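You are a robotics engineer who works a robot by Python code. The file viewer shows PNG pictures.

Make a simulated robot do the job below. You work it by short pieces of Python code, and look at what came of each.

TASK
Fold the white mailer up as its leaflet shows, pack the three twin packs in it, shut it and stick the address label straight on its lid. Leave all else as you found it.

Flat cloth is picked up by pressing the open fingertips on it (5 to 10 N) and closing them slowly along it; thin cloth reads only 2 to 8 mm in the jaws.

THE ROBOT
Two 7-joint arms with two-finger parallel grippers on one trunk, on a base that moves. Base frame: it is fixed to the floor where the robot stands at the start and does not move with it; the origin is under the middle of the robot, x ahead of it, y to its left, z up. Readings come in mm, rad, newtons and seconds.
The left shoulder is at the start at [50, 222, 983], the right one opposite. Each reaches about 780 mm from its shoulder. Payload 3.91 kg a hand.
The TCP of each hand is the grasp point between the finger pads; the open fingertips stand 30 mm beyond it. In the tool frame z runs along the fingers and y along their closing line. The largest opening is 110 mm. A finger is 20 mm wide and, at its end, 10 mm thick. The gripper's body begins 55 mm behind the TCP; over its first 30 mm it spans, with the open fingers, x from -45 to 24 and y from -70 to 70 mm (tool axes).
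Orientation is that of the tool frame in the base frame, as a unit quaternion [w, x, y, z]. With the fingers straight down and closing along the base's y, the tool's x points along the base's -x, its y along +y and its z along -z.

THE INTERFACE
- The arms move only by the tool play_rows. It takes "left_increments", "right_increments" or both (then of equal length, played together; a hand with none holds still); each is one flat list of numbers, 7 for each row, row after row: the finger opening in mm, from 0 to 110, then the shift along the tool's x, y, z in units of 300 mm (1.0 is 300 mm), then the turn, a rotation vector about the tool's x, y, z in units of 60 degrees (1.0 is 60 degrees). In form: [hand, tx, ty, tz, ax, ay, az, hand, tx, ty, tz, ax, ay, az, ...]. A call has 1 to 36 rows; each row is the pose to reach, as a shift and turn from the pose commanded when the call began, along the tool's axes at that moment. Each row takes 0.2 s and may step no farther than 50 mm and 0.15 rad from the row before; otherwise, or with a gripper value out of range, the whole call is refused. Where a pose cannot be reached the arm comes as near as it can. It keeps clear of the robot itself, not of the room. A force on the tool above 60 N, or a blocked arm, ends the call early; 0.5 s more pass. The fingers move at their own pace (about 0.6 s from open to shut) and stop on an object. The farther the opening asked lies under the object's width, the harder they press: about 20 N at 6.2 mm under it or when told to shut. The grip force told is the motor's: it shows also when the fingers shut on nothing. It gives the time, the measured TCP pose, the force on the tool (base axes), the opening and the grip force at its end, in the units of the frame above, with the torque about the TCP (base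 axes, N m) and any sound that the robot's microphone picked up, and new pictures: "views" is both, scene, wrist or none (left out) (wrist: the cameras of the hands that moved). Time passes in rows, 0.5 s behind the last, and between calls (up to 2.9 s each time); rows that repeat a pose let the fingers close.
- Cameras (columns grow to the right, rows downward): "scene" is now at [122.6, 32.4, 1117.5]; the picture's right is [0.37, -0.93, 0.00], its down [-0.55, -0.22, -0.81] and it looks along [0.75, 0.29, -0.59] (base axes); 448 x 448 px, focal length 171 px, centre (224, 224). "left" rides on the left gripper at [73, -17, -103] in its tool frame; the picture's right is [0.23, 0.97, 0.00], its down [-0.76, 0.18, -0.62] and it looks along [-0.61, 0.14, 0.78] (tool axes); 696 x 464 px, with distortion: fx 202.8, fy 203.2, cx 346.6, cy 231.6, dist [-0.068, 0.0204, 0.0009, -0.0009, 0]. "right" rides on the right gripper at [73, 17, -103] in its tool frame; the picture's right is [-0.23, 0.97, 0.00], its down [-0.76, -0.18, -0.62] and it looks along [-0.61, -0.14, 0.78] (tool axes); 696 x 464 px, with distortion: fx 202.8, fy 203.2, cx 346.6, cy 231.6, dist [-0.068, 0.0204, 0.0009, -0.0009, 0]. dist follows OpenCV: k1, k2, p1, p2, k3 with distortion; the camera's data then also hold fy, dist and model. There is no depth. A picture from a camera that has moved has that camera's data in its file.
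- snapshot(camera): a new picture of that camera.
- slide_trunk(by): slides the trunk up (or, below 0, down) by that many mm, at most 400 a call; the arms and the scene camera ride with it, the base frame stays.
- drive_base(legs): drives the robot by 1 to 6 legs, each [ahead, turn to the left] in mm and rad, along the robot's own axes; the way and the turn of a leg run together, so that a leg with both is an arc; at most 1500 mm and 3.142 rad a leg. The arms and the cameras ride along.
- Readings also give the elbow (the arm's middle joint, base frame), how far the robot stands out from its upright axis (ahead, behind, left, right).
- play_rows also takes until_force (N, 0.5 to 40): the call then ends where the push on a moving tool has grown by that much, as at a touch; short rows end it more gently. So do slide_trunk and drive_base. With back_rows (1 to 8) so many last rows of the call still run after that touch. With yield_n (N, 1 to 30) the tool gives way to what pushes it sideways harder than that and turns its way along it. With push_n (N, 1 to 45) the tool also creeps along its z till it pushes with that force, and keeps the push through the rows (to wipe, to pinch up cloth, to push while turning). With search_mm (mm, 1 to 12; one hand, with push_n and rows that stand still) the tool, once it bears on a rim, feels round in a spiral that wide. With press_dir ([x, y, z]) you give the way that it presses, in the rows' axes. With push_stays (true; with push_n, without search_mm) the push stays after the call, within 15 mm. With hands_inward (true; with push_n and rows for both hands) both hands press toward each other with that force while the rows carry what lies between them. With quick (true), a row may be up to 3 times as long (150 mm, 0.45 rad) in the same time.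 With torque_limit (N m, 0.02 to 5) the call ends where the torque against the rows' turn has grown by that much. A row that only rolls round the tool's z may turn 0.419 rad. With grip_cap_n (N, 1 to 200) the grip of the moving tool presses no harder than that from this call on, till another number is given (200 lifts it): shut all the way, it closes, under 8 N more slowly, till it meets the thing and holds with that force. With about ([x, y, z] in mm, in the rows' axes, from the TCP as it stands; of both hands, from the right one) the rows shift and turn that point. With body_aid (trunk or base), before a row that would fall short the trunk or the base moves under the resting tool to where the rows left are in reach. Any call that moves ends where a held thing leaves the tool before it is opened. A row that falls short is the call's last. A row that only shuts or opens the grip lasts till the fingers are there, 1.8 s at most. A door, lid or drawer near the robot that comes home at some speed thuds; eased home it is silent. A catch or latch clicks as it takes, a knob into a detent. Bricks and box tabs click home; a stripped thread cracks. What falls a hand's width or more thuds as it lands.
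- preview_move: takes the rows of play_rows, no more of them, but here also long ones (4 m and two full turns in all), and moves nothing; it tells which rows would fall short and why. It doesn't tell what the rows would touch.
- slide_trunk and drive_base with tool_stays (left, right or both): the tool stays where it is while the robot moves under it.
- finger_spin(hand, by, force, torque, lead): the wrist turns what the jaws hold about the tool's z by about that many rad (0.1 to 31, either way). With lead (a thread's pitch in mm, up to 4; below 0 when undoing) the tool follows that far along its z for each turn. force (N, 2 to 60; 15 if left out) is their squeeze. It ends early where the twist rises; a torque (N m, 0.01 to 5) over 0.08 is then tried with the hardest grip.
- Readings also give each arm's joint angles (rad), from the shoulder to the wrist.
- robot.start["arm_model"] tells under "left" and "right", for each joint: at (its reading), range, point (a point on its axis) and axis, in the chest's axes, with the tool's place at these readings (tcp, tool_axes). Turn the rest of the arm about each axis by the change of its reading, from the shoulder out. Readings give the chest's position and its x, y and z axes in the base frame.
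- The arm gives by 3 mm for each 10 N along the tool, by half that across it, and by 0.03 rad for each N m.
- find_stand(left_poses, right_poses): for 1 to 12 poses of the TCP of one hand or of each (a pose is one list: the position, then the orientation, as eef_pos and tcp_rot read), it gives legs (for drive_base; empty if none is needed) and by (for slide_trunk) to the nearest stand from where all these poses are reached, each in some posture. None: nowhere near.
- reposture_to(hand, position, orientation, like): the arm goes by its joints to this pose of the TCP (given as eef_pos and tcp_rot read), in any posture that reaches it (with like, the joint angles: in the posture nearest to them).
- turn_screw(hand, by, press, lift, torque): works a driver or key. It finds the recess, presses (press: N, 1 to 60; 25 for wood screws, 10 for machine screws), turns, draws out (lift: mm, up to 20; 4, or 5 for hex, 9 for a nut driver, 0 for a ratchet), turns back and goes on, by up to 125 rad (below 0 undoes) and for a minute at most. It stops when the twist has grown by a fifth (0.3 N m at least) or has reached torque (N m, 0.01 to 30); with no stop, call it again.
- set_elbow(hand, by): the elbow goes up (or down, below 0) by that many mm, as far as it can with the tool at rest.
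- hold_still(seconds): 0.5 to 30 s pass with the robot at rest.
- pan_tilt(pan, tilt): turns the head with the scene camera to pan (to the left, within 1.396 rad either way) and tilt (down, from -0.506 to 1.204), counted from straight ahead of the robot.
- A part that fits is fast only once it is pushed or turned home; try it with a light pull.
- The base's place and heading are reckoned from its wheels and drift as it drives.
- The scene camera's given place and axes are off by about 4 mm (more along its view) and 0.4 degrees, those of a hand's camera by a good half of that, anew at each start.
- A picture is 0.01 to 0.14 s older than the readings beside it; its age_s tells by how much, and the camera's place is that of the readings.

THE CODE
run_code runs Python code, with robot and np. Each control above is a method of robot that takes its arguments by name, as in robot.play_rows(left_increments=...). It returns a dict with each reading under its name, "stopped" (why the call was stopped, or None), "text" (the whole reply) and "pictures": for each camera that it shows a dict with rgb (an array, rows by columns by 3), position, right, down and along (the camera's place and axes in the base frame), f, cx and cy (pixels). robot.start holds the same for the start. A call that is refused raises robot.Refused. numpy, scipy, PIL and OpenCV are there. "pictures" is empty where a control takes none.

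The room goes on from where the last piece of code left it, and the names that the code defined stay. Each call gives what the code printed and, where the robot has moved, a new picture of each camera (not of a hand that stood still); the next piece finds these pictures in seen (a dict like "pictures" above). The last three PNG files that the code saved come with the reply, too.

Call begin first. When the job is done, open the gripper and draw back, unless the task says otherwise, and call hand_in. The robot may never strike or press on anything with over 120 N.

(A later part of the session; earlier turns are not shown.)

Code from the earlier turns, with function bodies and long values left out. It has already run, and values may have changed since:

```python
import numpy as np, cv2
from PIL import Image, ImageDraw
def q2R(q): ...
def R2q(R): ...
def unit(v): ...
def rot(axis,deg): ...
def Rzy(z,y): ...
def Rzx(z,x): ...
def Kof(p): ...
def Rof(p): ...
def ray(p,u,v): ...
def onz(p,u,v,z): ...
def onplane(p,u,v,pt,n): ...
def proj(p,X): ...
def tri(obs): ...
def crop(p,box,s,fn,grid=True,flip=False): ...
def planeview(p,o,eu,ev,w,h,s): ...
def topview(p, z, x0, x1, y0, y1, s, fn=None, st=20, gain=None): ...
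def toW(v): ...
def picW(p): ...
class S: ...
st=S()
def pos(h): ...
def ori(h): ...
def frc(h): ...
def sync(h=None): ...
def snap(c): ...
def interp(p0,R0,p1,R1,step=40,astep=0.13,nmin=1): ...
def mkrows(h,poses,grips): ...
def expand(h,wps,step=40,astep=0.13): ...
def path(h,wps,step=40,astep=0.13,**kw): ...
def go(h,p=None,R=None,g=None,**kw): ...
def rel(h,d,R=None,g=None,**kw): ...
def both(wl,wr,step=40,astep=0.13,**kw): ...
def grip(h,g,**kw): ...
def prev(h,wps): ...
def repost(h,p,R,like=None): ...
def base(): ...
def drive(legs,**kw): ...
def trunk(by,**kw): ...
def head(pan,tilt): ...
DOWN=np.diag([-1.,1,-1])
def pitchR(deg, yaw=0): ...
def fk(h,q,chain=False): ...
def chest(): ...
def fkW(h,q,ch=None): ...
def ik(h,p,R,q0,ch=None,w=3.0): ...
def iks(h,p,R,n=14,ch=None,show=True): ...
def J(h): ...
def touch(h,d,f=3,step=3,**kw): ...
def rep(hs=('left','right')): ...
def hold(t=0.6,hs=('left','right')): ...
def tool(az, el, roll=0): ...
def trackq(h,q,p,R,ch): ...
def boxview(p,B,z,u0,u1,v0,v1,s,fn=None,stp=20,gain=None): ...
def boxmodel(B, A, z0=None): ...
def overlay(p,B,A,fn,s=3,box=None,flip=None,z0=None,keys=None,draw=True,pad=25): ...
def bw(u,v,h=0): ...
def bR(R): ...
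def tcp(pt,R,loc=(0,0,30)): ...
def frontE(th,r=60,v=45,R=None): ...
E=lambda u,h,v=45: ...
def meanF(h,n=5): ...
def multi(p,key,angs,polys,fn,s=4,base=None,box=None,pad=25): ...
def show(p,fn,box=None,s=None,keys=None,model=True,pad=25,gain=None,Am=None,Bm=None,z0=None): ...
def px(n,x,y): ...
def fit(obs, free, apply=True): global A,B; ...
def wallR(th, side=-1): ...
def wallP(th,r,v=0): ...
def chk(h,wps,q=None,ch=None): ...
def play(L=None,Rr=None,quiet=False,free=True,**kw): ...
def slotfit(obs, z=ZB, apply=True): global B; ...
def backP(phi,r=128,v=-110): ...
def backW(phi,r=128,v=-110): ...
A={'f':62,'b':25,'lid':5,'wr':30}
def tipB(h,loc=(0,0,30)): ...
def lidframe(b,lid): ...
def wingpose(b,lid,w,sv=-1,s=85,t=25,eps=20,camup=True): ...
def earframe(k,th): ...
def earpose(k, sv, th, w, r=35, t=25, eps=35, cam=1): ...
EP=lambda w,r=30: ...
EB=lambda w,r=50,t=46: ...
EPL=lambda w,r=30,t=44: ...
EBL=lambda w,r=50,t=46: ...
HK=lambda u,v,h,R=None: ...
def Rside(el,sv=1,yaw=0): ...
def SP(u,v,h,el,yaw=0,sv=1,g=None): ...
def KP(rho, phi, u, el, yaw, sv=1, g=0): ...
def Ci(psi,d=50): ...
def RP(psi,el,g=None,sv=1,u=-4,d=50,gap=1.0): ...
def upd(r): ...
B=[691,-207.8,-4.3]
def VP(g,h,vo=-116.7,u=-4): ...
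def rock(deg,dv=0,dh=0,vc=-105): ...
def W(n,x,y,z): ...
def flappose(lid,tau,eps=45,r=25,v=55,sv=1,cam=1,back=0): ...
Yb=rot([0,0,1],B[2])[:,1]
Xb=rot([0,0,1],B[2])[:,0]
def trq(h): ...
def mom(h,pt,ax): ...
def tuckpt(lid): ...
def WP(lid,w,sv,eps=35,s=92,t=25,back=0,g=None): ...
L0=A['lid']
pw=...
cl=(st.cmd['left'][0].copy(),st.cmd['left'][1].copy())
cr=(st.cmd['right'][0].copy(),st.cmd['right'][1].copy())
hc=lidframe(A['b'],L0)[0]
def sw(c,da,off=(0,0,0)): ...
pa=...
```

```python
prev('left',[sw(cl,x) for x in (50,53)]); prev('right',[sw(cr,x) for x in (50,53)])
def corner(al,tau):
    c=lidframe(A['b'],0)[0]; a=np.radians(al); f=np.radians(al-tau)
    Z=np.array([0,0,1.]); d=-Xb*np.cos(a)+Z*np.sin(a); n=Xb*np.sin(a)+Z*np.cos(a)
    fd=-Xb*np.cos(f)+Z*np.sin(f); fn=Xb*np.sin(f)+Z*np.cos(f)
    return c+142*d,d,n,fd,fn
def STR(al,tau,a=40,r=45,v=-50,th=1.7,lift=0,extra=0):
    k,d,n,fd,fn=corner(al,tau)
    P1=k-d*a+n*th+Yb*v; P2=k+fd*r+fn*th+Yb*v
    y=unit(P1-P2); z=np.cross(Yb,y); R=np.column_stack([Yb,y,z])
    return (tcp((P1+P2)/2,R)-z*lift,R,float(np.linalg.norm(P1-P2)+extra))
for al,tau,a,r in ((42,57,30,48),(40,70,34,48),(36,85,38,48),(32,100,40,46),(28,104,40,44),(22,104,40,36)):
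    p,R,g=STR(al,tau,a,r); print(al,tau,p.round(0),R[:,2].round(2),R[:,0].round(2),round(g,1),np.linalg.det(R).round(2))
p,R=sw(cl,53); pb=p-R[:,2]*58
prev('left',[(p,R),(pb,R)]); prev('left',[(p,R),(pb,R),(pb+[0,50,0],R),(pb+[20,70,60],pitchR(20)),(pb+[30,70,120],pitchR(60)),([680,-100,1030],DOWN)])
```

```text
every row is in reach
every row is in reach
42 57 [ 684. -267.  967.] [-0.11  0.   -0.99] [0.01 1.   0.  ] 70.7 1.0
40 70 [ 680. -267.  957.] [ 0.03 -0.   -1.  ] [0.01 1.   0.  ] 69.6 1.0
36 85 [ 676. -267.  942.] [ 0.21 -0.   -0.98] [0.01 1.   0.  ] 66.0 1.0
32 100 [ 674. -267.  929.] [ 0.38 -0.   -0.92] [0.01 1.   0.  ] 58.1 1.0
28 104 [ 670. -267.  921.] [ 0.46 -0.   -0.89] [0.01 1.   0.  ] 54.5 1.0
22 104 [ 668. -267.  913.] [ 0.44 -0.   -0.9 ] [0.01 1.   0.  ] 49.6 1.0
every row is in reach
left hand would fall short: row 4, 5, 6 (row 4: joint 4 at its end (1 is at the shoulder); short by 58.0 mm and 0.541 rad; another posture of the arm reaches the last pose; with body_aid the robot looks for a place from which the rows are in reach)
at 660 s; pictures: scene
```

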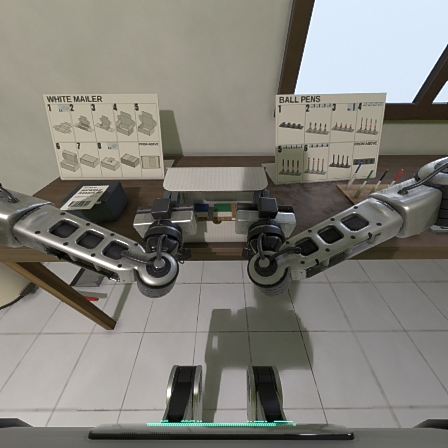

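```python
outL=[(pb,R),(pb+[5,45,5],pitchR(-8,-15)),([650,-50,915],pitchR(5,-45)),([665,-50,960],pitchR(35,-70)),([680,-70,1030],pitchR(70,-85)),([684,-170,1045],pitchR(90,-90)),STR(42,57,30,48,lift=60)[:2],STR(42,57,30,48)[:2],STR(36,85,38,48)[:2],STR(28,104,40,44)[:2]]
prev('left',[(p,R)]+outL)
chk('left',[(p,R)]+outL)
```

```text
left hand would fall short: row 3, 4, 5, 6, 7, 8, 9 (row 3: joint 4 at its end (1 is at the shoulder); short by 13.0 mm and 0.087 rad; another posture of the arm reaches the last pose; with body_aid the robot looks for a place from which the rows are in reach)
   [ 686. -117.  894.] [ 0.2  0.4 -0.8  2.3 -1.1 -1.   1.2] err 0.0 m 0.25 elb [367.  99. 723.] wr [ 502. -124.  847.]
   [ 630. -119.  880.] [-0.   0.4 -0.8  2.4 -1.2 -1.   1.2] err 0.0 m 0.13 elb [300.  90. 708.] wr [ 446. -126.  832.]
   [635. -74. 885.] [-0.1  0.8 -0.5  2.5 -0.7 -0.7  1.2] err 20.4 m 0.0 elb [292. 199. 775.] wr [458. -24. 853.]
   [650. -50. 915.] [ 0.1  1.5 -0.3  2.4  0.2 -0.1  1.2] err 0.0 m 0.01 elb [313. 288. 953.] wr [516.  84. 932.]
   [665. -50. 960.] [-0.4  2.2  0.3  2.  -0.1  0.6  1.9] err 0.0 m 0.22 elb [ 369.  232. 1149.] wr [ 612.   96. 1069.]
   [ 680.  -70. 1030.] [-0.6  2.5  0.9  1.6 -0.6  1.4  2.3] err 0.0 m 0.07 elb [ 437.  158. 1188.] wr [ 674.   -5. 1209.]
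   [ 684. -170. 1045.] [-0.9  2.6  1.4  1.4 -1.   1.8  2.6] err 172.0 m 0.0 elb [ 498.  138. 1142.] wr [ 695.  -47. 1243.]
   [ 691. -267. 1027.] [-1.   2.6  1.4  1.2 -0.9  1.7  2.7] err 338.6 m 0.0 elb [ 509.  138. 1126.] wr [ 729.  -20. 1226.]
   [ 684. -267.  967.] [-1.1  2.6  1.4  1.4 -1.   1.6  2.8] err 310.8 m 0.0 elb [ 521.  138. 1104.] wr [ 731.  -49. 1169.]
   [ 676. -267.  942.] [-1.1  2.6  1.5  1.6 -1.3  1.5  3. ] err 264.7 m 0.0 elb [ 520.  138. 1107.] wr [ 672. -104. 1146.]
   [ 670. -267.  921.] [-1.1  2.6  1.5  1.9 -1.7  1.5  3. ] err 185.9 m 0.0 elb [ 525.  138. 1095.] wr [ 623. -133. 1116.]
at 660 s; pictures: scene
```

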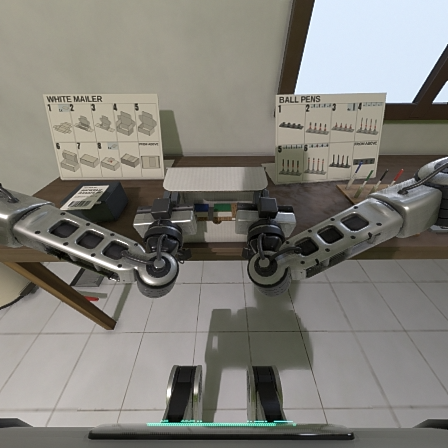

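```python
outL=[(pb,R),(pb+[8,40,0],R),([670,-35,882],pitchR(-10,0)),([695,-25,890],pitchR(2,-5)),([705,-25,915],pitchR(28,-15)),([700,-35,965],pitchR(58,-40)),([685,-70,1030],pitchR(82,-75)),([688,-170,1040],pitchR(90,-90)),STR(42,57,30,48,lift=60)[:2],STR(42,57,30,48)[:2],STR(36,85,38,48)[:2],STR(28,104,40,44)[:2]]
prev('left',[(p,R)]+outL)
chk('left',outL[4:],q=[1.8,0.8,-1.7,2.3,0.9,-1.3,1.6])
```

```text
every row is in reach
   [705. -25. 915.] [ 1.2  1.2 -1.1  2.4  0.7 -1.1  1. ] err 0.0 m 0.15 elb [402. 266. 956.] wr [ 543.   18. 1004.]
   [700. -35. 965.] [ 1.7  1.  -1.3  1.9  1.7 -1.4  0.2] err 0.0 m 0.25 elb [ 452.  239. 1024.] wr [ 623.   30. 1126.]
   [ 685.  -70. 1030.] [ 2.1  0.7 -1.6  1.5  2.1 -1.8 -0.4] err 0.0 m 0.25 elb [ 498.  159. 1120.] wr [ 678.  -45. 1218.]
   [ 688. -170. 1040.] [ 2.2  0.3 -1.7  1.3  2.1 -1.8 -0.5] err 0.0 m 0.19 elb [ 529.   58. 1151.] wr [ 688. -170. 1230.]
   [ 691. -267. 1027.] [ 2.1 -0.1 -1.6  0.9  2.1 -1.9 -0.6] err 0.0 m 0.11 elb [ 547.  -46. 1131.] wr [ 712. -267. 1216.]
   [ 684. -267.  967.] [ 2.   0.  -1.6  1.1  2.  -1.8 -0.5] err 0.0 m 0.23 elb [ 561.  -22. 1105.] wr [ 705. -267. 1156.]
   [ 676. -267.  942.] [ 2.   0.1 -1.6  1.5  1.8 -1.6 -0.2] err 0.0 m 0.36 elb [ 558.   11. 1112.] wr [ 635. -266. 1128.]
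   [ 670. -267.  921.] [ 2.   0.2 -1.7  1.8  1.5 -1.5  0. ] err 0.0 m 0.54 elb [ 557.   21. 1112.] wr [ 583. -266. 1090.]
at 660 s; pictures: scene
```

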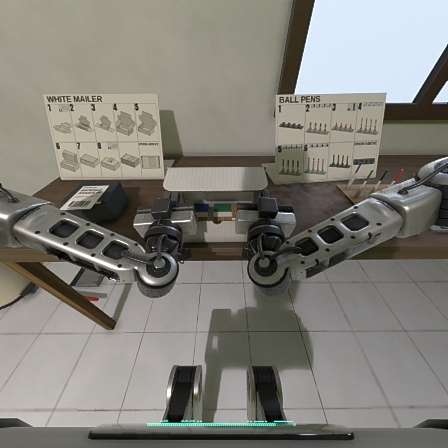

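```python
aa=np.linspace(pa,53,4)[1:]
ok=both([sw(cl,x) for x in aa],[sw(cr,x) for x in aa],step=4,astep=0.03,free=False); pa=53
A['lid']=L0+pa
if ok:
    p,R=st.cmd['left'][0].copy(),st.cmd['left'][1].copy()
    path('left',[(p+Yb*2,R,16.)],step=3,free=False)
    hold(0.6)
    ok=path('left',[(p+Yb*2-R[:,2]*58,R,16.)],step=6,free=False)
    if ok: ok=path('left',outL[1:5],step=15,astep=0.1)
hold(0.6)
snap('left');snap('scene')
A['wl']=88
show(st.pics['left'],'l.png',model=True)
show(st.pics['scene'],'s.png',model=True)
```

```text
L p [ 685.1 -115.6  894.9] z [0.97 0.05 0.25] y [-0.04  1.   -0.05] F [ 0.2  5.5 -1.4] w 2.5 g 20.0 q [ 1.5  0.6 -2.1  2.3 -0.6 -1.9  1.9]
R p [ 687.8 -318.3  894.8] z [ 0.97 -0.06  0.25] y [0.05 1.   0.05] F [-0.8 -5.3  1. ] w 2.6 g 19.4 q [ 1.5  0.4 -2.1  2.2 -0.5 -2.   1.9]
L p [ 684.6 -114.3  896.6] z [0.97 0.04 0.25] y [-0.03  1.   -0.04] F [0.4 1.1 0.3] w 16.6 g 0.3 q [ 1.5  0.6 -2.1  2.3 -0.6 -1.9  1.9]
L p [ 684.7 -114.2  896.6] z [0.97 0.04 0.25] y [-0.03  1.   -0.04] F [0.4 0.9 0.4] w 16.6 g 0.3 q [ 1.5  0.6 -2.1  2.3 -0.6 -1.9  1.9]
R p [ 687.5 -316.   893. ] z [ 0.97 -0.05  0.25] y [0.04 1.   0.04] F [-0.2  0.5  0.7] w 2.6 g 19.8 q [ 1.5  0.4 -2.1  2.2 -0.5 -2.   1.9]
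L p [ 630.  -115.9  879.9] z [0.97 0.04 0.25] y [-0.03  1.   -0.04] F [ 0.3 -0.3  0.8] w 16.6 g 0.0 q [ 1.1  0.6 -1.9  2.4 -0.9 -1.9  1.6]
L p [704.9 -27.2 917.4] z [ 0.85 -0.23 -0.47] y [ 0.26  0.96 -0.  ] F [ 0.1 -0.6 -1. ] w 16.6 g 0.1 q [ 1.5  1.3 -1.5  2.4  0.6 -1.   1.2]
L p [704.5 -26.4 914.5] z [ 0.85 -0.23 -0.47] y [ 0.26  0.97 -0.  ] F [ 1.2 -0.4  0.2] w 16.6 g 0.1 q [ 1.5  1.3 -1.5  2.4  0.6 -1.   1.2]
R p [ 686.6 -317.6  894.5] z [ 0.97 -0.04  0.25] y [0.04 1.   0.04] F [-0.3 -0.6  1.8] w 2.6 g 19.9 q [ 1.5  0.4 -2.1  2.2 -0.5 -2.   1.9]
at 669 s; pictures: scene, right, left, l.png, s.png
```

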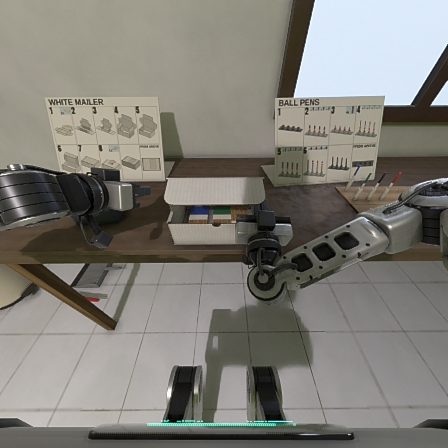

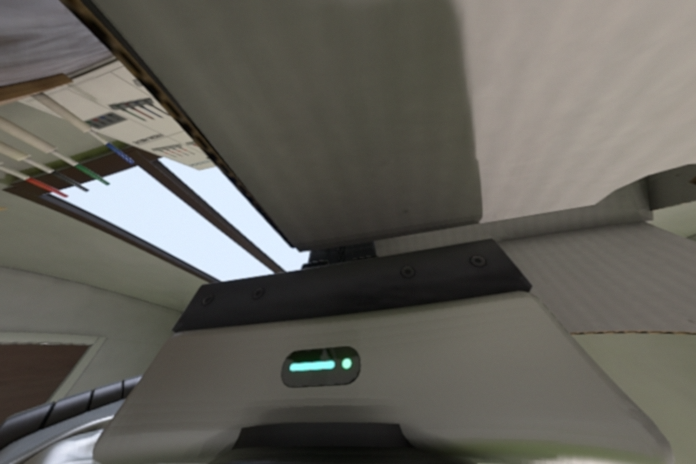

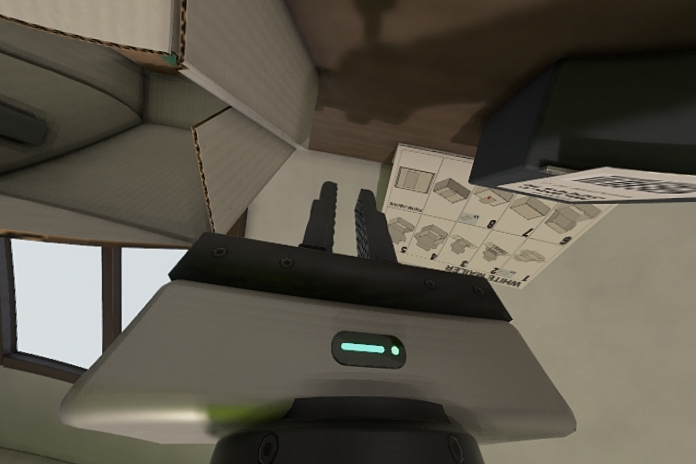

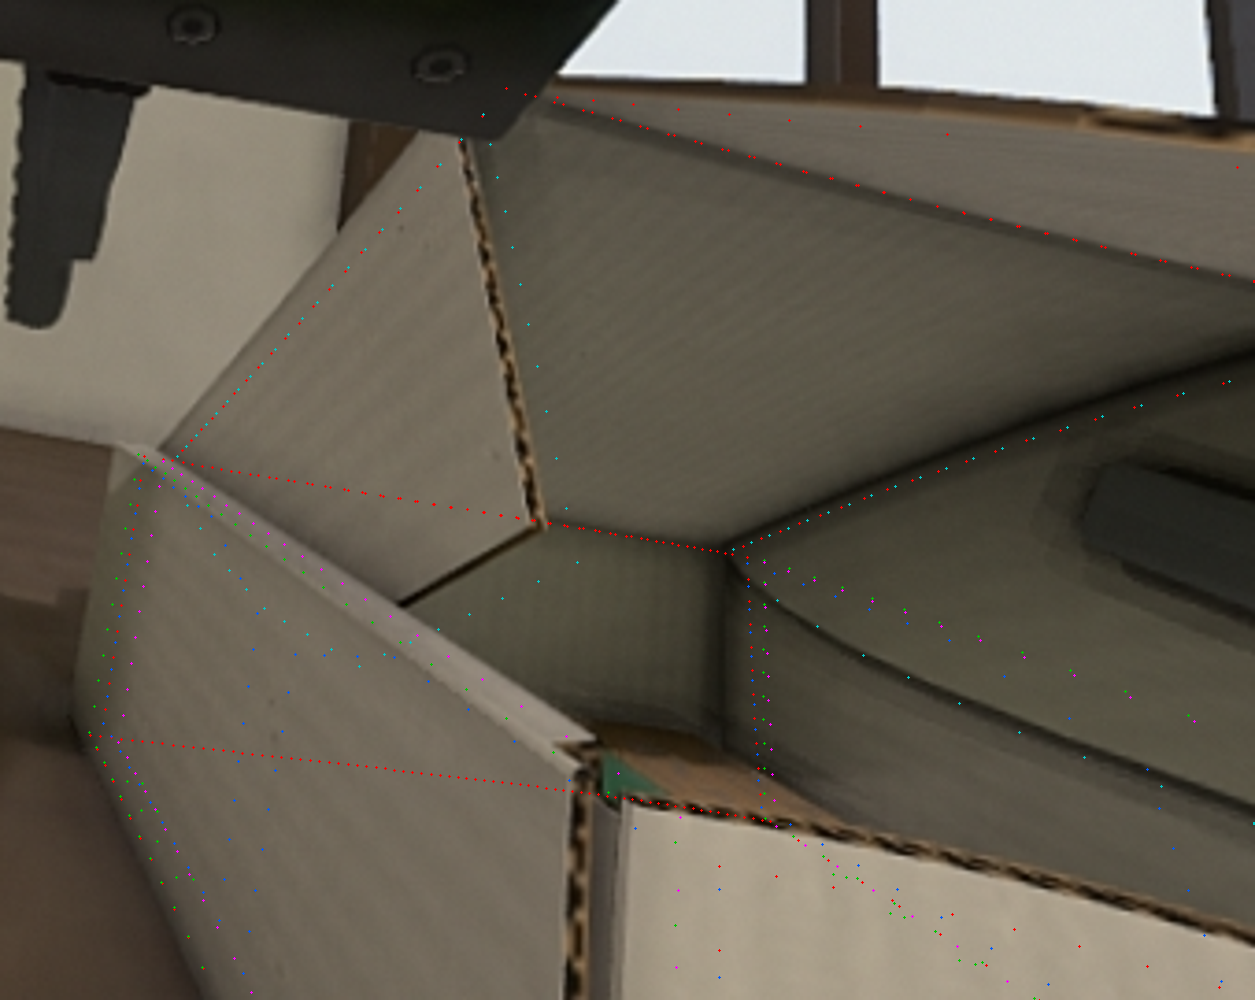

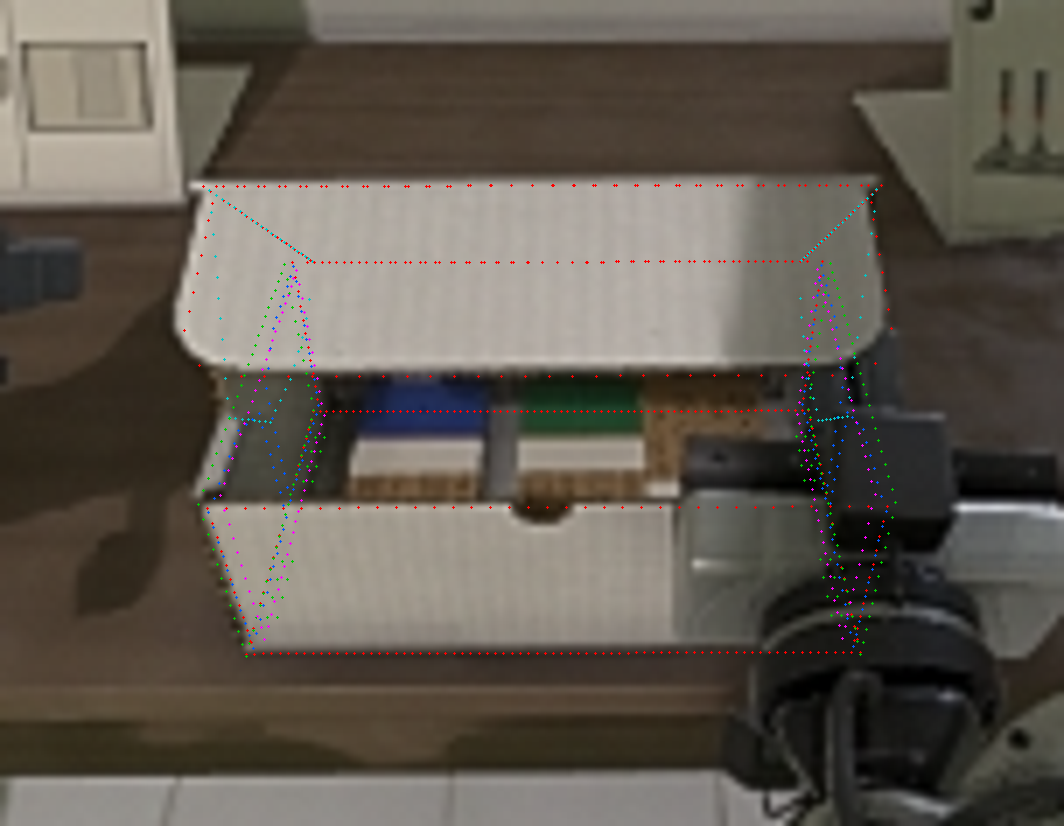

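```python
path('left',[([705,-30,965],pitchR(55,-45)),([712,-45,985],pitchR(68,-90))],step=20,astep=0.11)
snap('left')
def sideview(p,v,fn,u0=-130,u1=110,h0=-15,h1=200,s=5,gain=None):
    Rb=rot([0,0,1],B[2]); o=bw(u0,v,h1)
    a=planeview(p,o,Rb[:,0],np.array([0,0,-1.]),u1-u0,h1-h0,s)
    if gain is not None: a=np.clip((a.astype(float)-gain[0])*255/(gain[1]-gain[0]),0,255).astype(np.uint8)
    im=Image.fromarray(a); d=ImageDraw.Draw(im)
    for u in range(int(np.ceil(u0/20))*20,u1,20):
        d.text(((u-u0)*s-8,2),str(u),fill=(255,255,0))
        for h in range(int(np.ceil(h0/20))*20,h1,20):
            x,y=(u-u0)*s,(h1-h)*s; d.point([(x,y),(x+1,y),(x-1,y),(x,y+1),(x,y-1)],fill=(255,0,0))
    for h in range(int(np.ceil(h0/20))*20,h1,20): d.text((2,(h1-h)*s-5),str(h),fill=(255,255,0))
    im.save(fn)
sideview(st.pics['left'],104,'t.png')
show(st.pics['left'],'l.png',model=True)
```

```text
L p [709.4 -44.5 984.9] z [ 0.   -0.38 -0.93] y [ 1.  0. -0.] F [ 0.2 -0.4 -0.1] w 16.6 g 0.1 q [ 1.8  0.8 -1.4  1.5  2.  -1.7 -0.8]
at 672 s; pictures: scene, left, t.png, l.png
```

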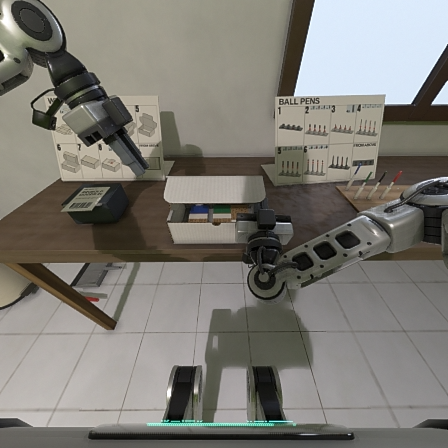

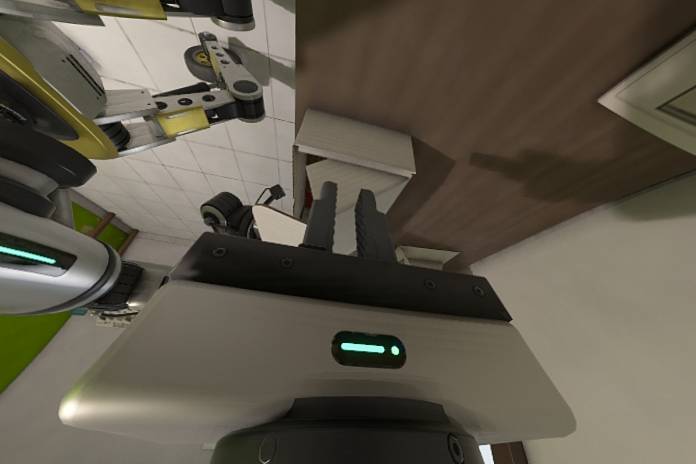

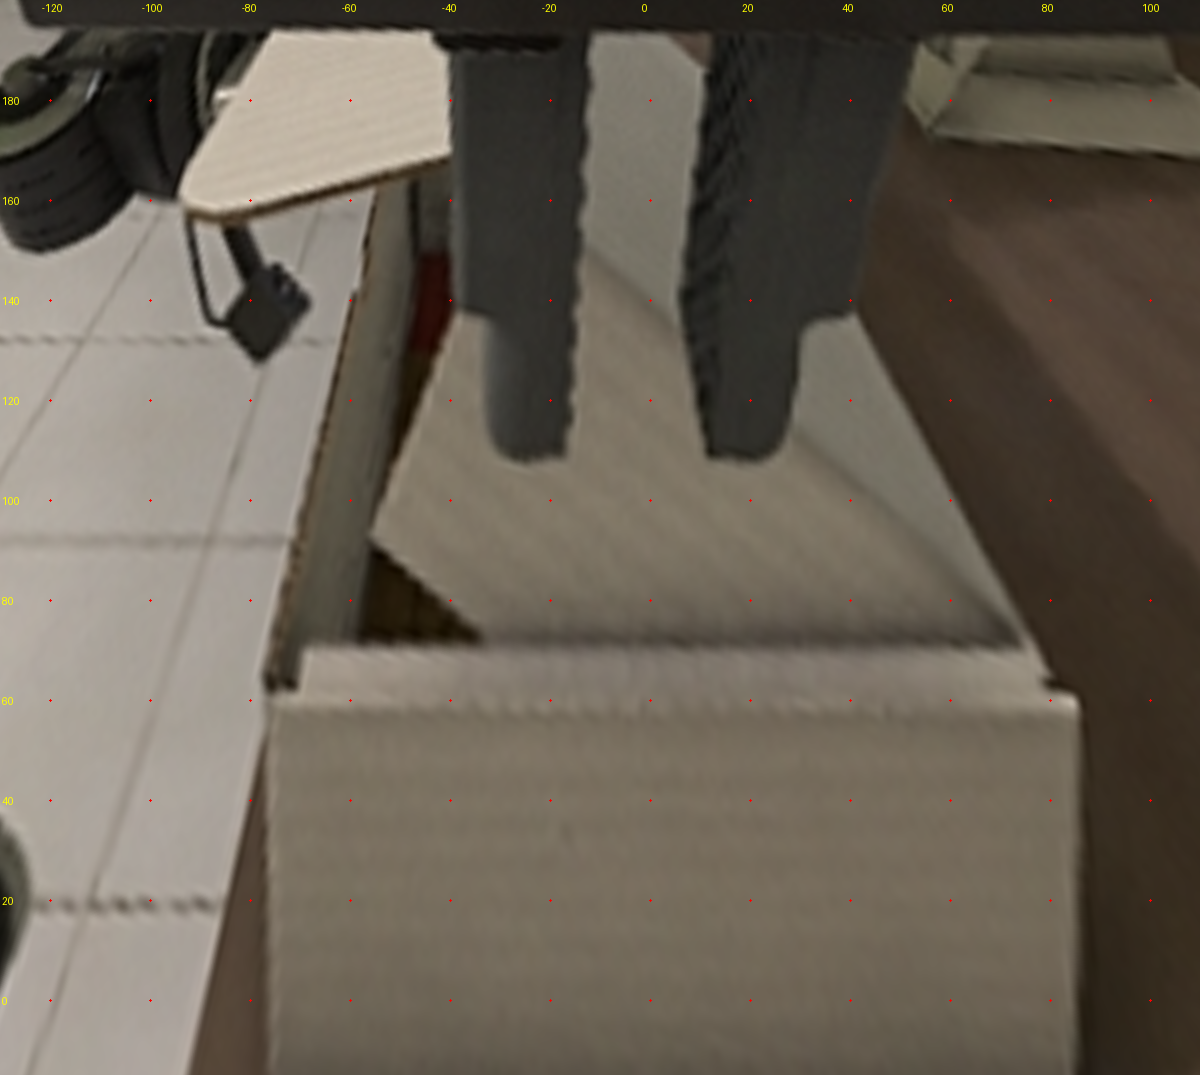

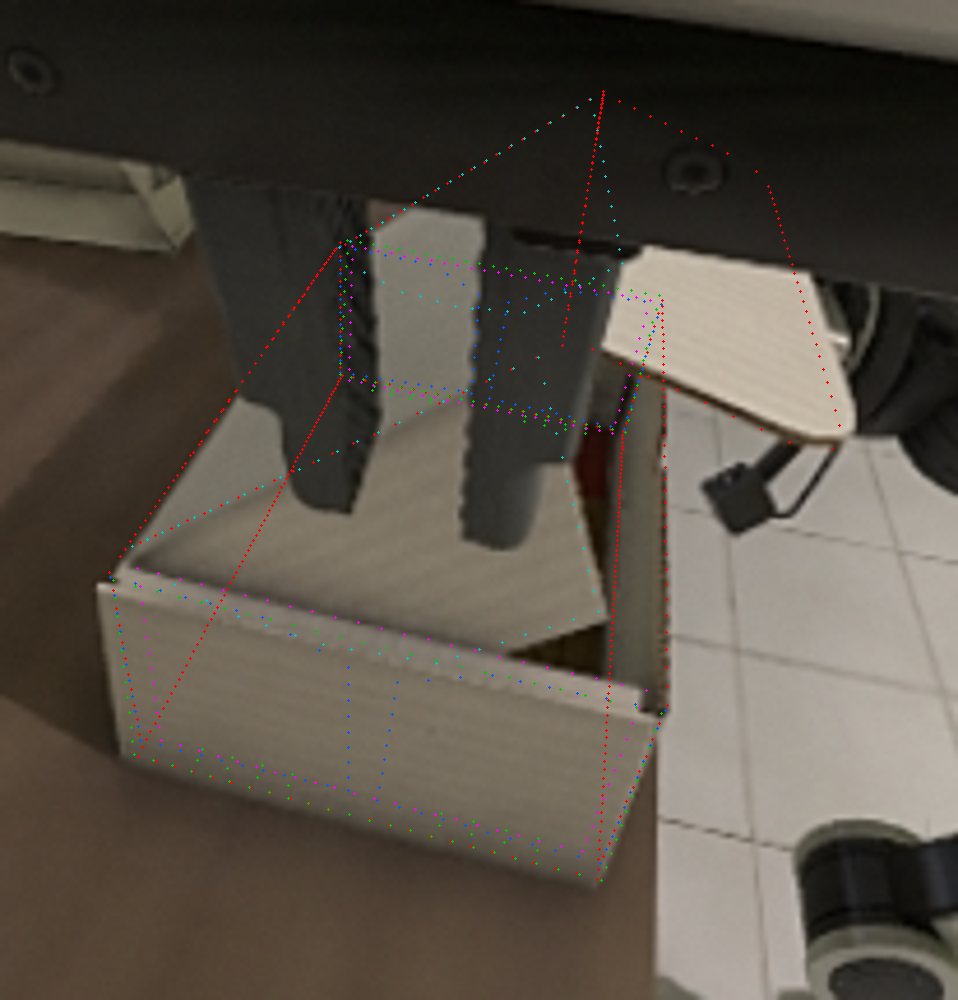

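```python
B[:]=[724.5,-214.5,-0.3]; A.update(b=90,lid=48.3,t=56,f=88.5,wl=88,wr=91)
def S(al,tau,**k):
    kw=dict(a=38,r=44,v=-58); kw.update(k); return STR(al,tau,**kw)
s60=S(41.7,56,lift=55); s15=S(41.7,56,lift=14)
print(s60[0],s60[1][:,2],s60[2])
path('left',[([690,-100,1035],pitchR(85,-90),s60[2]),([688,-190,1035],pitchR(90,-90)),s60],step=20,astep=0.1)
ok=path('left',[s15],step=6,until_force=3)
snap('left');snap('scene')
show(st.pics['left'],'l.png',model=True,box=(150,40,560,330))
show(st.pics['scene'],'s.png',model=True)
```

```text
[ 700.673 -272.376 1018.635] [-0.2    0.001 -0.98 ] 74.05149971102855
L p [ 701.3 -271.9 1019.3] z [-0.2   0.   -0.98] y [ 0.98 -0.   -0.2 ] F [-0.4 -0.5 -0.3] w 74.1 g 0.1 q [ 2.  -0.1 -1.5  0.7  2.  -2.  -0.6]
L p [ 692.7 -272.4  977.7] z [-0.2   0.   -0.98] y [ 0.98 -0.   -0.2 ] F [-0.1  0.3 -0.3] w 74.1 g 0.0 q [ 1.9 -0.  -1.6  0.9  2.1 -1.9 -0.5]
at 678 s; pictures: scene, left, l.png, s.png
```

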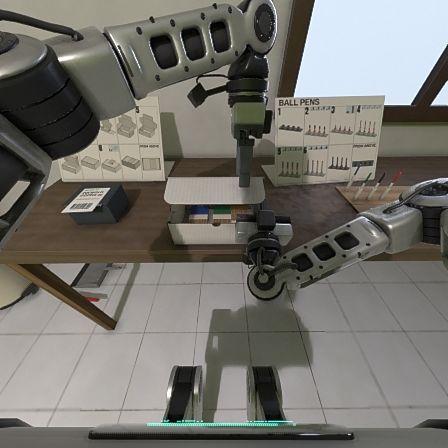

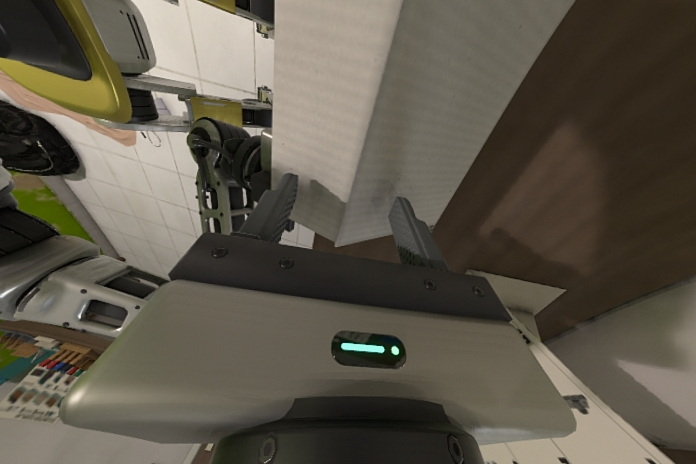

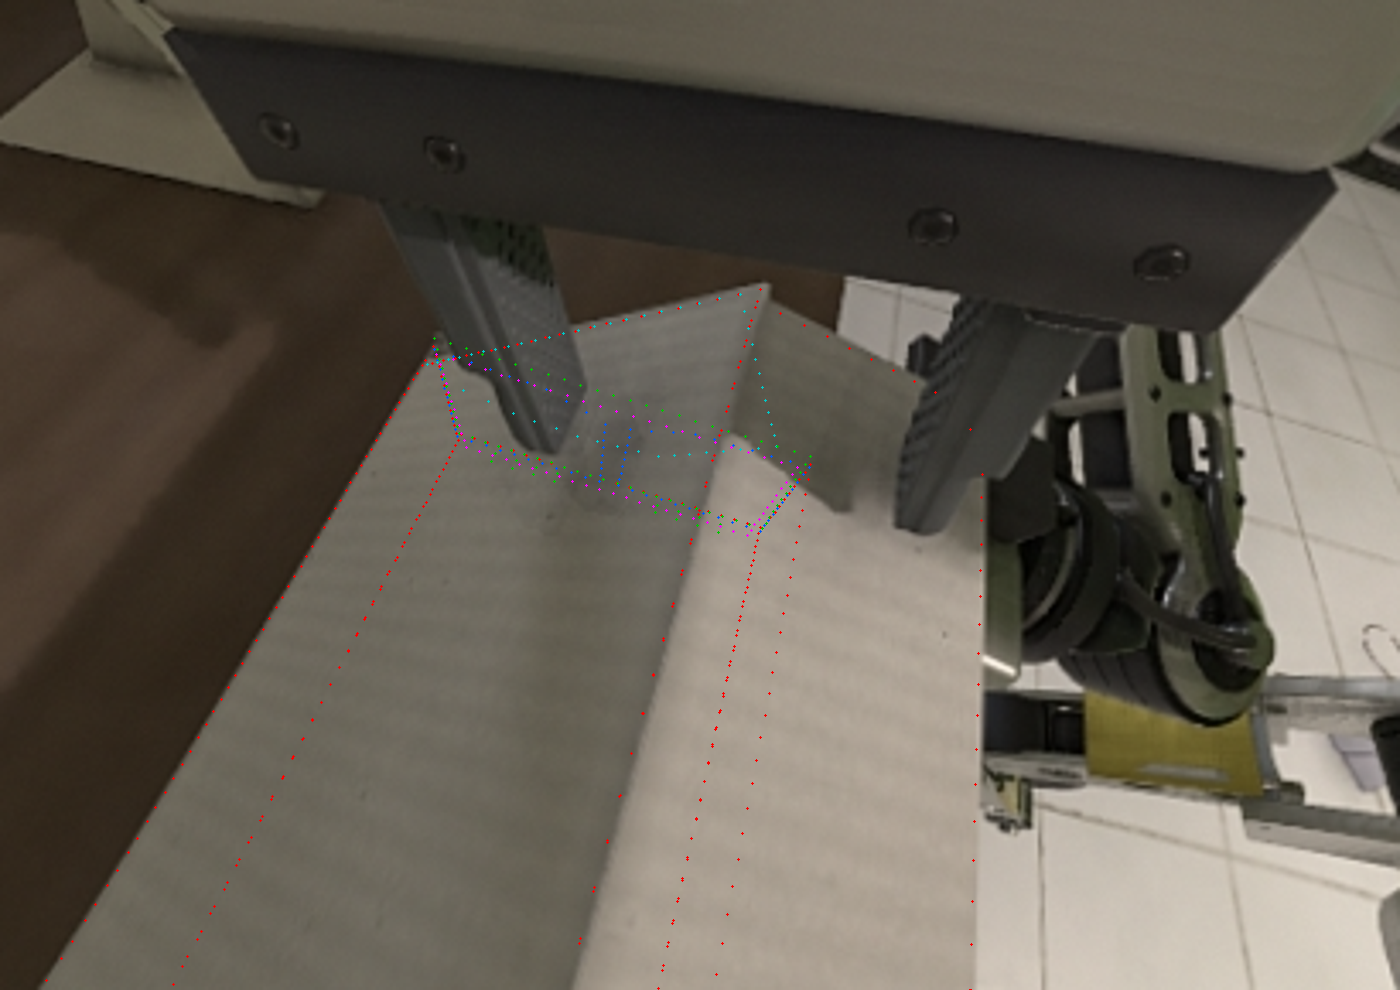

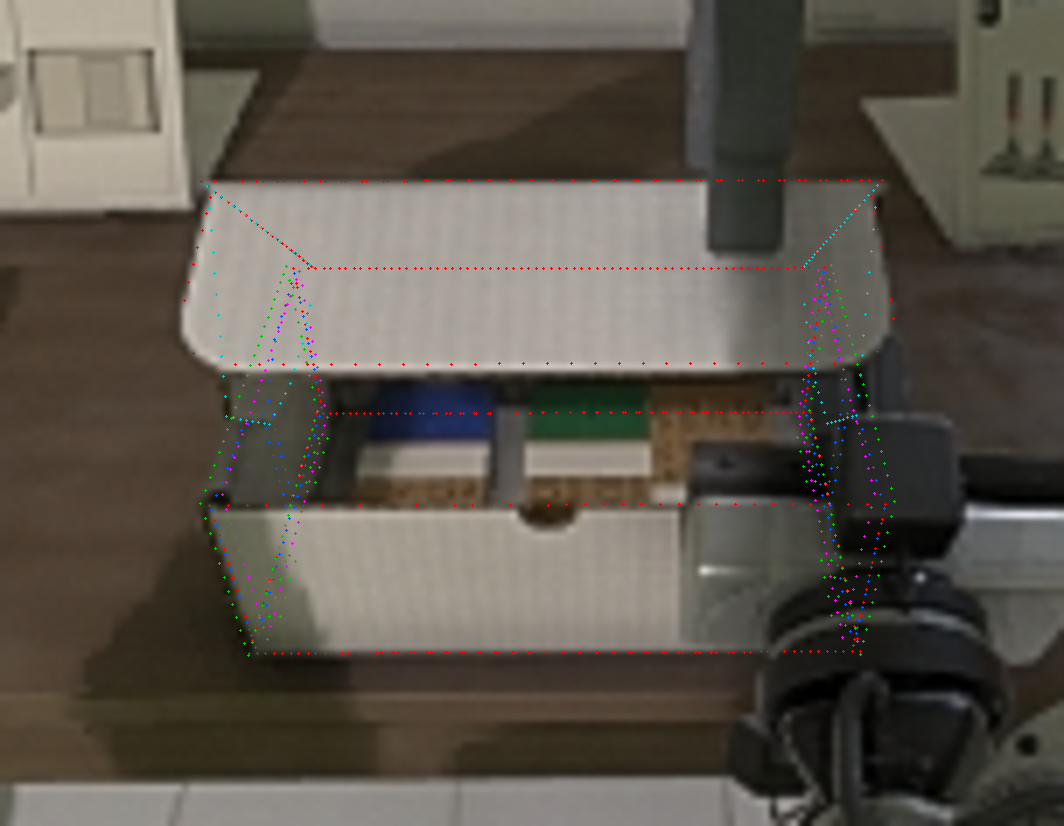

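```python
ok=path('left',[S(41.7,56,lift=0.5)],step=3,free=False)
p,R=st.cmd['right'][0].copy(),st.cmd['right'][1].copy()
path('right',[(p-Yb*0.5,R,16.)],step=3,free=False)
hold(0.6)
pb=p-Yb*0.5-R[:,2]*58
outR=[(pb+[8,-40,0],R),([670,-397,882],pitchR(-10,0)),([695,-407,890],pitchR(2,5)),([705,-407,915],pitchR(28,12))]
prev('right',[(pb,R)]+outR)
ok=path('right',[(pb,R,16.)],step=6,free=False)
if ok: ok=path('right',outR,step=15,astep=0.1)
hold(0.6)
A['wr']=88
snap('right');snap('left');snap('scene')
show(st.pics['right'],'r.png',model=True)
show(st.pics['left'],'l.png',model=True,box=(150,40,560,330))
show(st.pics['scene'],'s.png',model=True)
```

```text
L p [ 689.8 -272.4  965.9] z [-0.2   0.   -0.98] y [ 0.98 -0.   -0.2 ] F [1.  0.5 0.5] w 74.1 g 0.2 q [ 1.9 -0.  -1.6  1.   2.  -1.8 -0.5]
R p [ 687.2 -317.9  892.3] z [ 0.97 -0.05  0.25] y [0.04 1.   0.04] F [-1.3 -0.8  0. ] w 16.5 g 0.1 q [ 1.5  0.5 -2.1  2.2 -0.6 -2.   1.9]
L p [ 689.7 -272.8  965.8] z [-0.2  -0.   -0.98] y [ 0.98 -0.   -0.2 ] F [ 0.9  0.8 -1.1] w 73.7 g 0.5 q [ 1.9 -0.  -1.6  1.   2.  -1.8 -0.5]
R p [ 687.1 -317.6  892.7] z [ 0.97 -0.05  0.25] y [0.04 1.   0.04] F [-0.2 -1.1 -0.2] w 16.5 g 0.1 q [ 1.5  0.5 -2.1  2.2 -0.6 -2.   1.9]
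every row is in reach
R p [ 630.1 -314.6  878.2] z [ 0.97 -0.05  0.25] y [0.04 1.   0.04] F [ 0.3 -0.5  0. ] w 16.5 g 0.0 q [ 1.1  0.5 -1.9  2.3 -0.9 -2.   1.6]
R p [ 707.7 -408.4  914.9] z [ 0.87  0.18 -0.46] y [-0.2   0.98  0.  ] F [-0.3 -0.   0.3] w 16.5 g 0.0 q [ 1.5  1.1 -1.5  2.4  0.5 -1.1  1.3]
L p [ 690.5 -272.9  967.3] z [-0.2   0.   -0.98] y [ 0.98 -0.   -0.2 ] F [ 0.4 -0.2  0.4] w 73.6 g 0.1 q [ 1.9 -0.  -1.6  1.   2.  -1.8 -0.5]
R p [ 707.5 -408.3  915.2] z [ 0.87  0.18 -0.46] y [-0.2   0.98  0.  ] F [ 0.2  0.  -0.4] w 16.5 g 0.0 q [ 1.5  1.1 -1.5  2.4  0.5 -1.1  1.3]
at 686 s; pictures: scene, right, left, r.png, l.png, s.png
```

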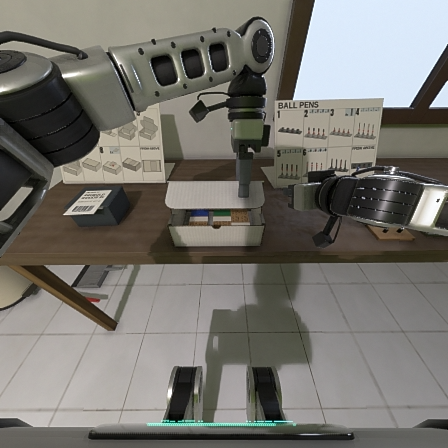

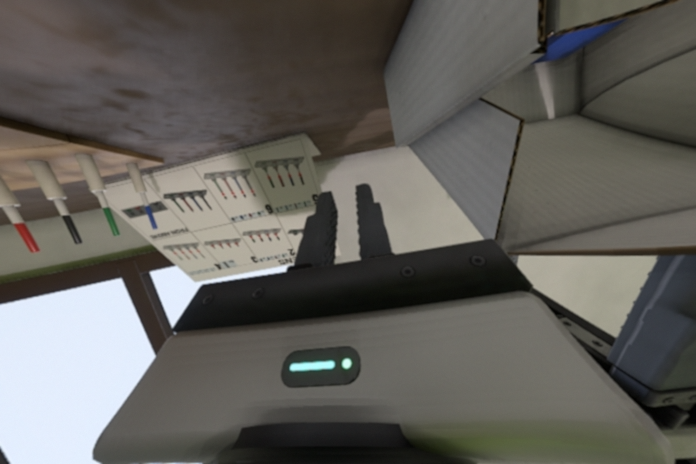

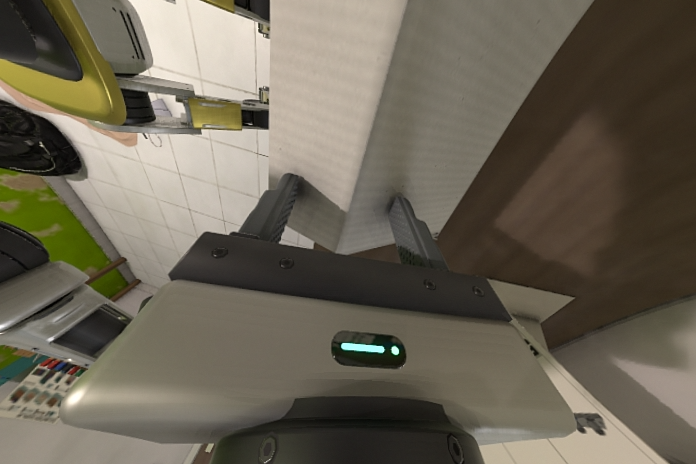

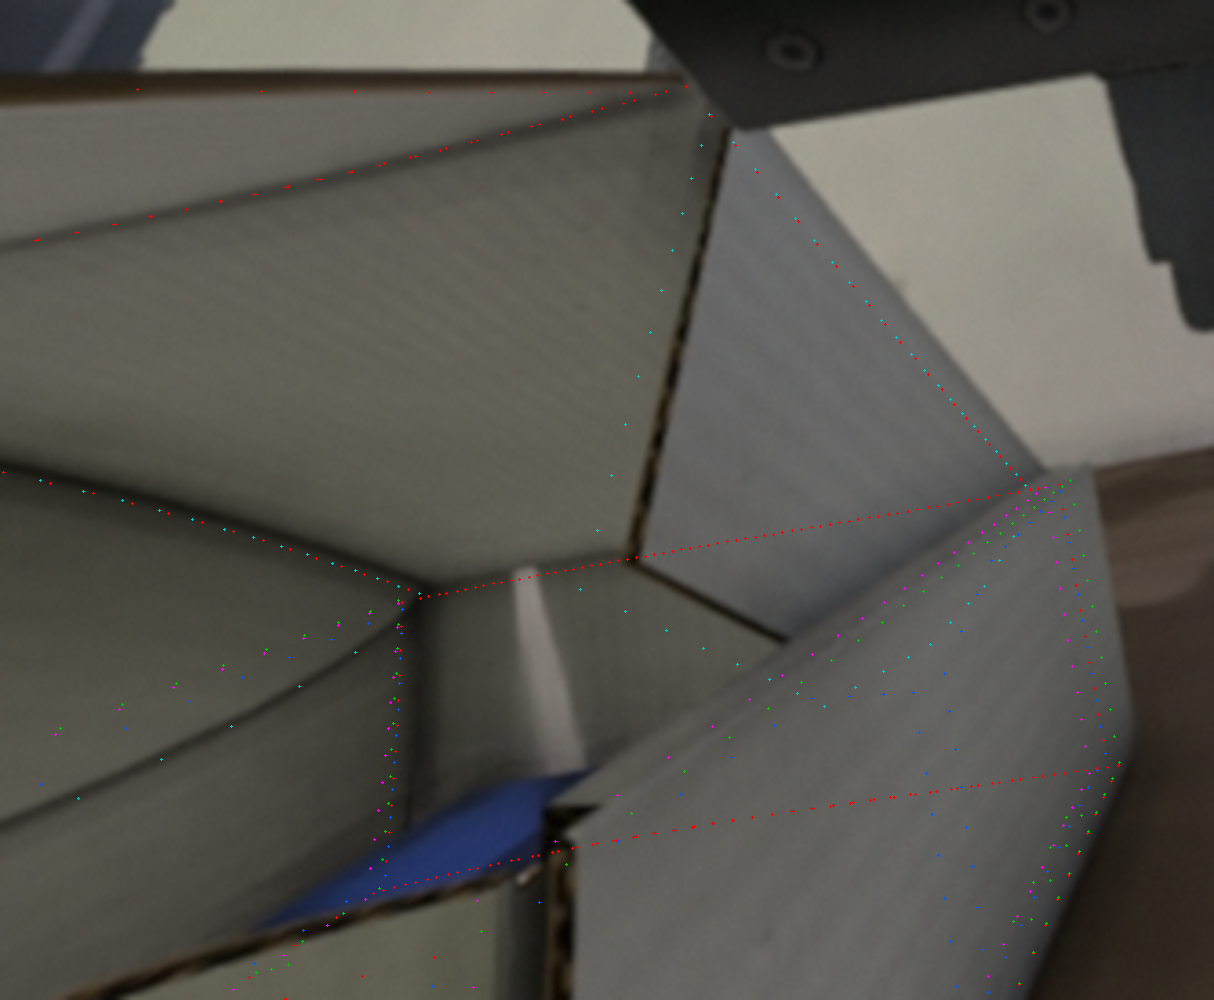

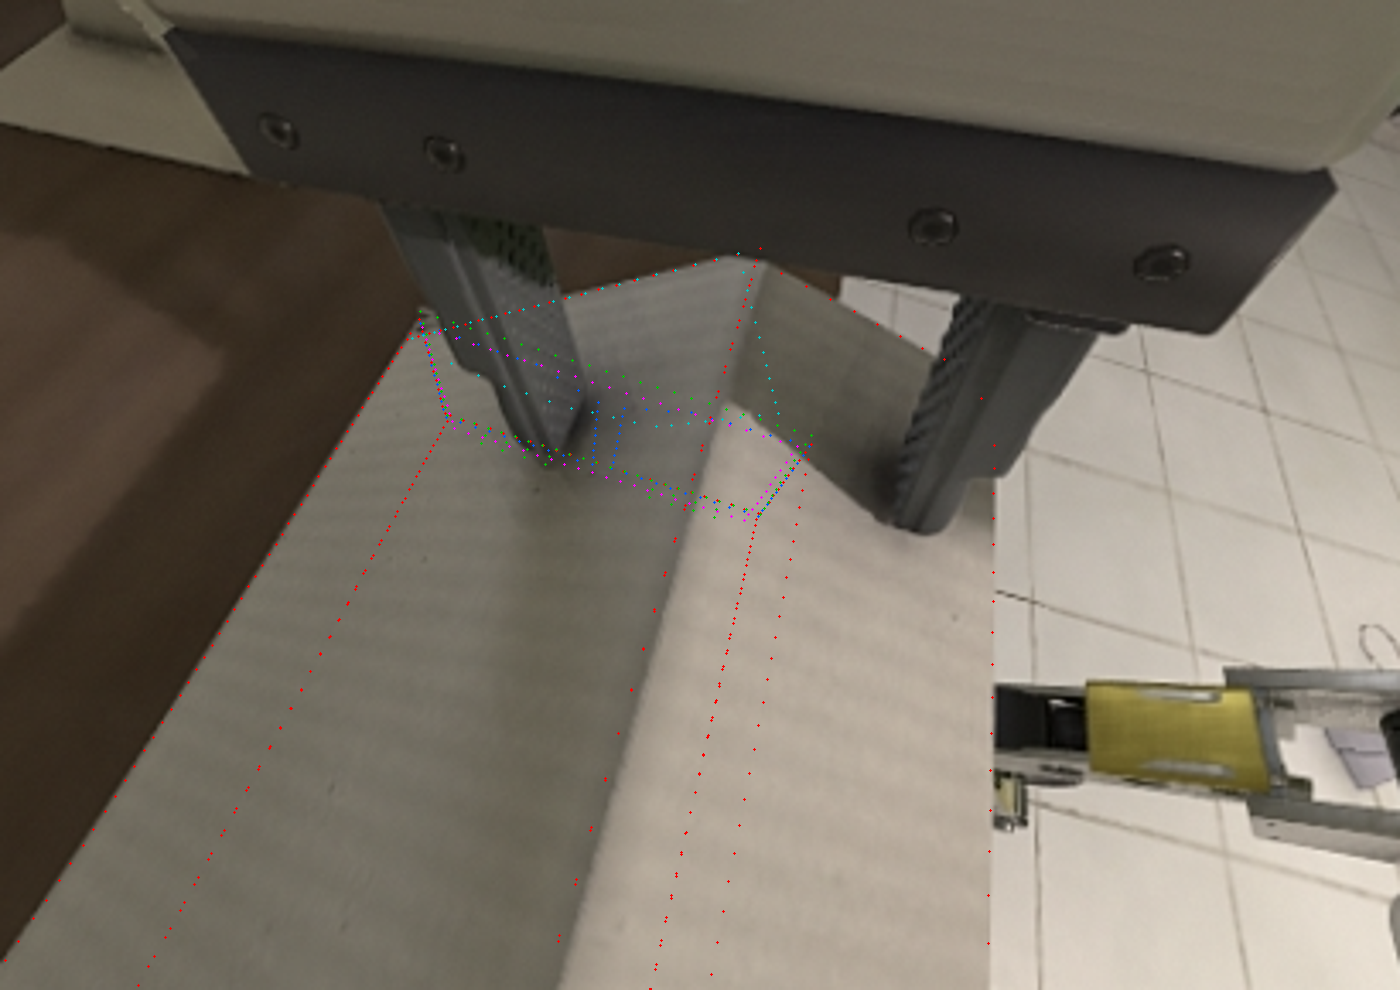

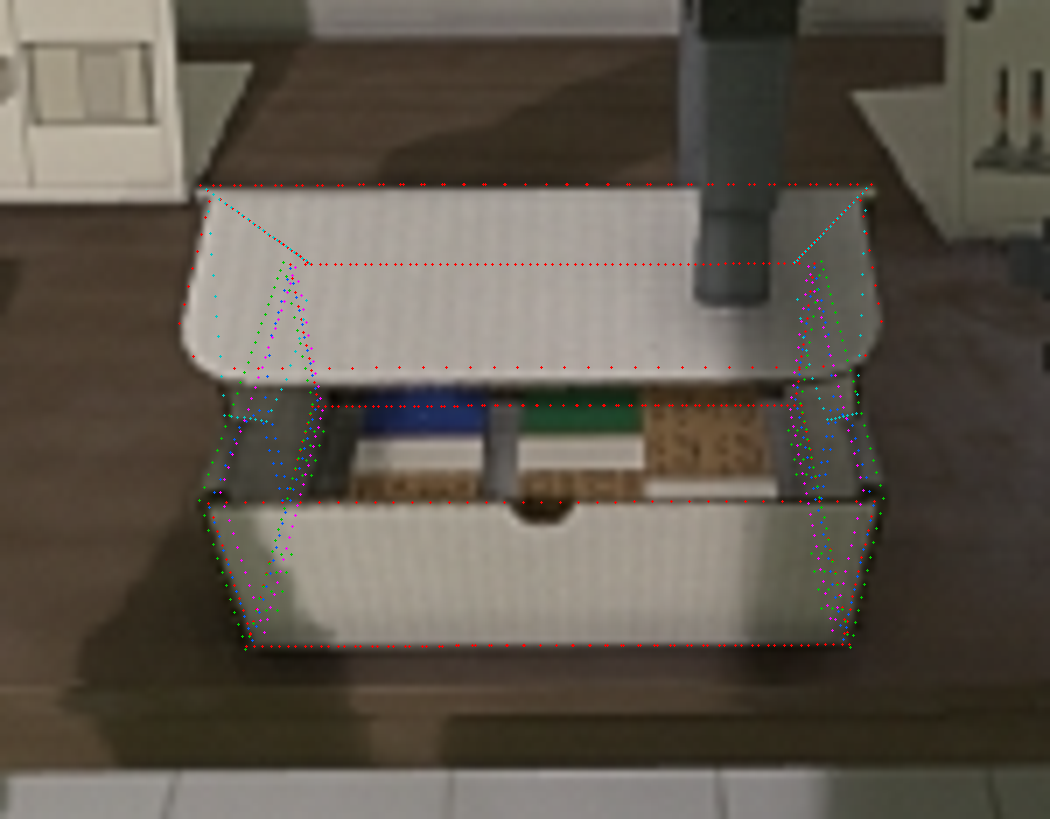

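```python
RB=Rside(45,-1)
def BS(u,v,h): return (tcp(bw(u,v,h),RB),RB,40.)
wr=[([730,-440,935],pitchR(60,5),40.),([760,-450,940],DOWN,40.),([810,-430,915],Rside(62,-1),40.),BS(98,-135,80)]
prev('right',wr+[BS(98,-60,42),BS(85,-60,42)])
chk('right',wr+[BS(98,-60,42),BS(85,-60,42)])
```

```text
every row is in reach
   [ 730. -440.  935.] [ 1.8  0.9 -1.5  1.9  1.4 -1.4  0.9] err 0.0 m 0.32 elb [ 471. -680. 1047.] wr [ 635. -448. 1099.]
   [ 760. -450.  940.] [ 1.9  0.6 -1.7  1.3  1.8 -1.7  0.7] err 0.0 m 0.3 elb [ 523. -610. 1087.] wr [ 760. -450. 1130.]
   [ 810. -430.  915.] [ 1.6  0.6 -1.3  1.   1.9 -1.6  0.4] err 0.0 m 0.36 elb [ 541. -603. 1017.] wr [ 809. -519. 1083.]
   [ 822. -371.  884.] [ 1.3  0.5 -1.   0.9  1.9 -1.5  0.4] err 0.0 m 0.45 elb [ 549. -580.  956.] wr [ 821. -506. 1018.]
   [ 822. -296.  846.] [ 1.3  0.4 -1.   1.   1.7 -1.4  0.5] err 0.0 m 0.55 elb [ 559. -541.  931.] wr [ 821. -431.  980.]
   [ 809. -296.  846.] [ 1.2  0.4 -1.   1.1  1.8 -1.4  0.5] err 0.0 m 0.62 elb [ 553. -554.  926.] wr [ 808. -431.  980.]
at 686 s; pictures: scene
```

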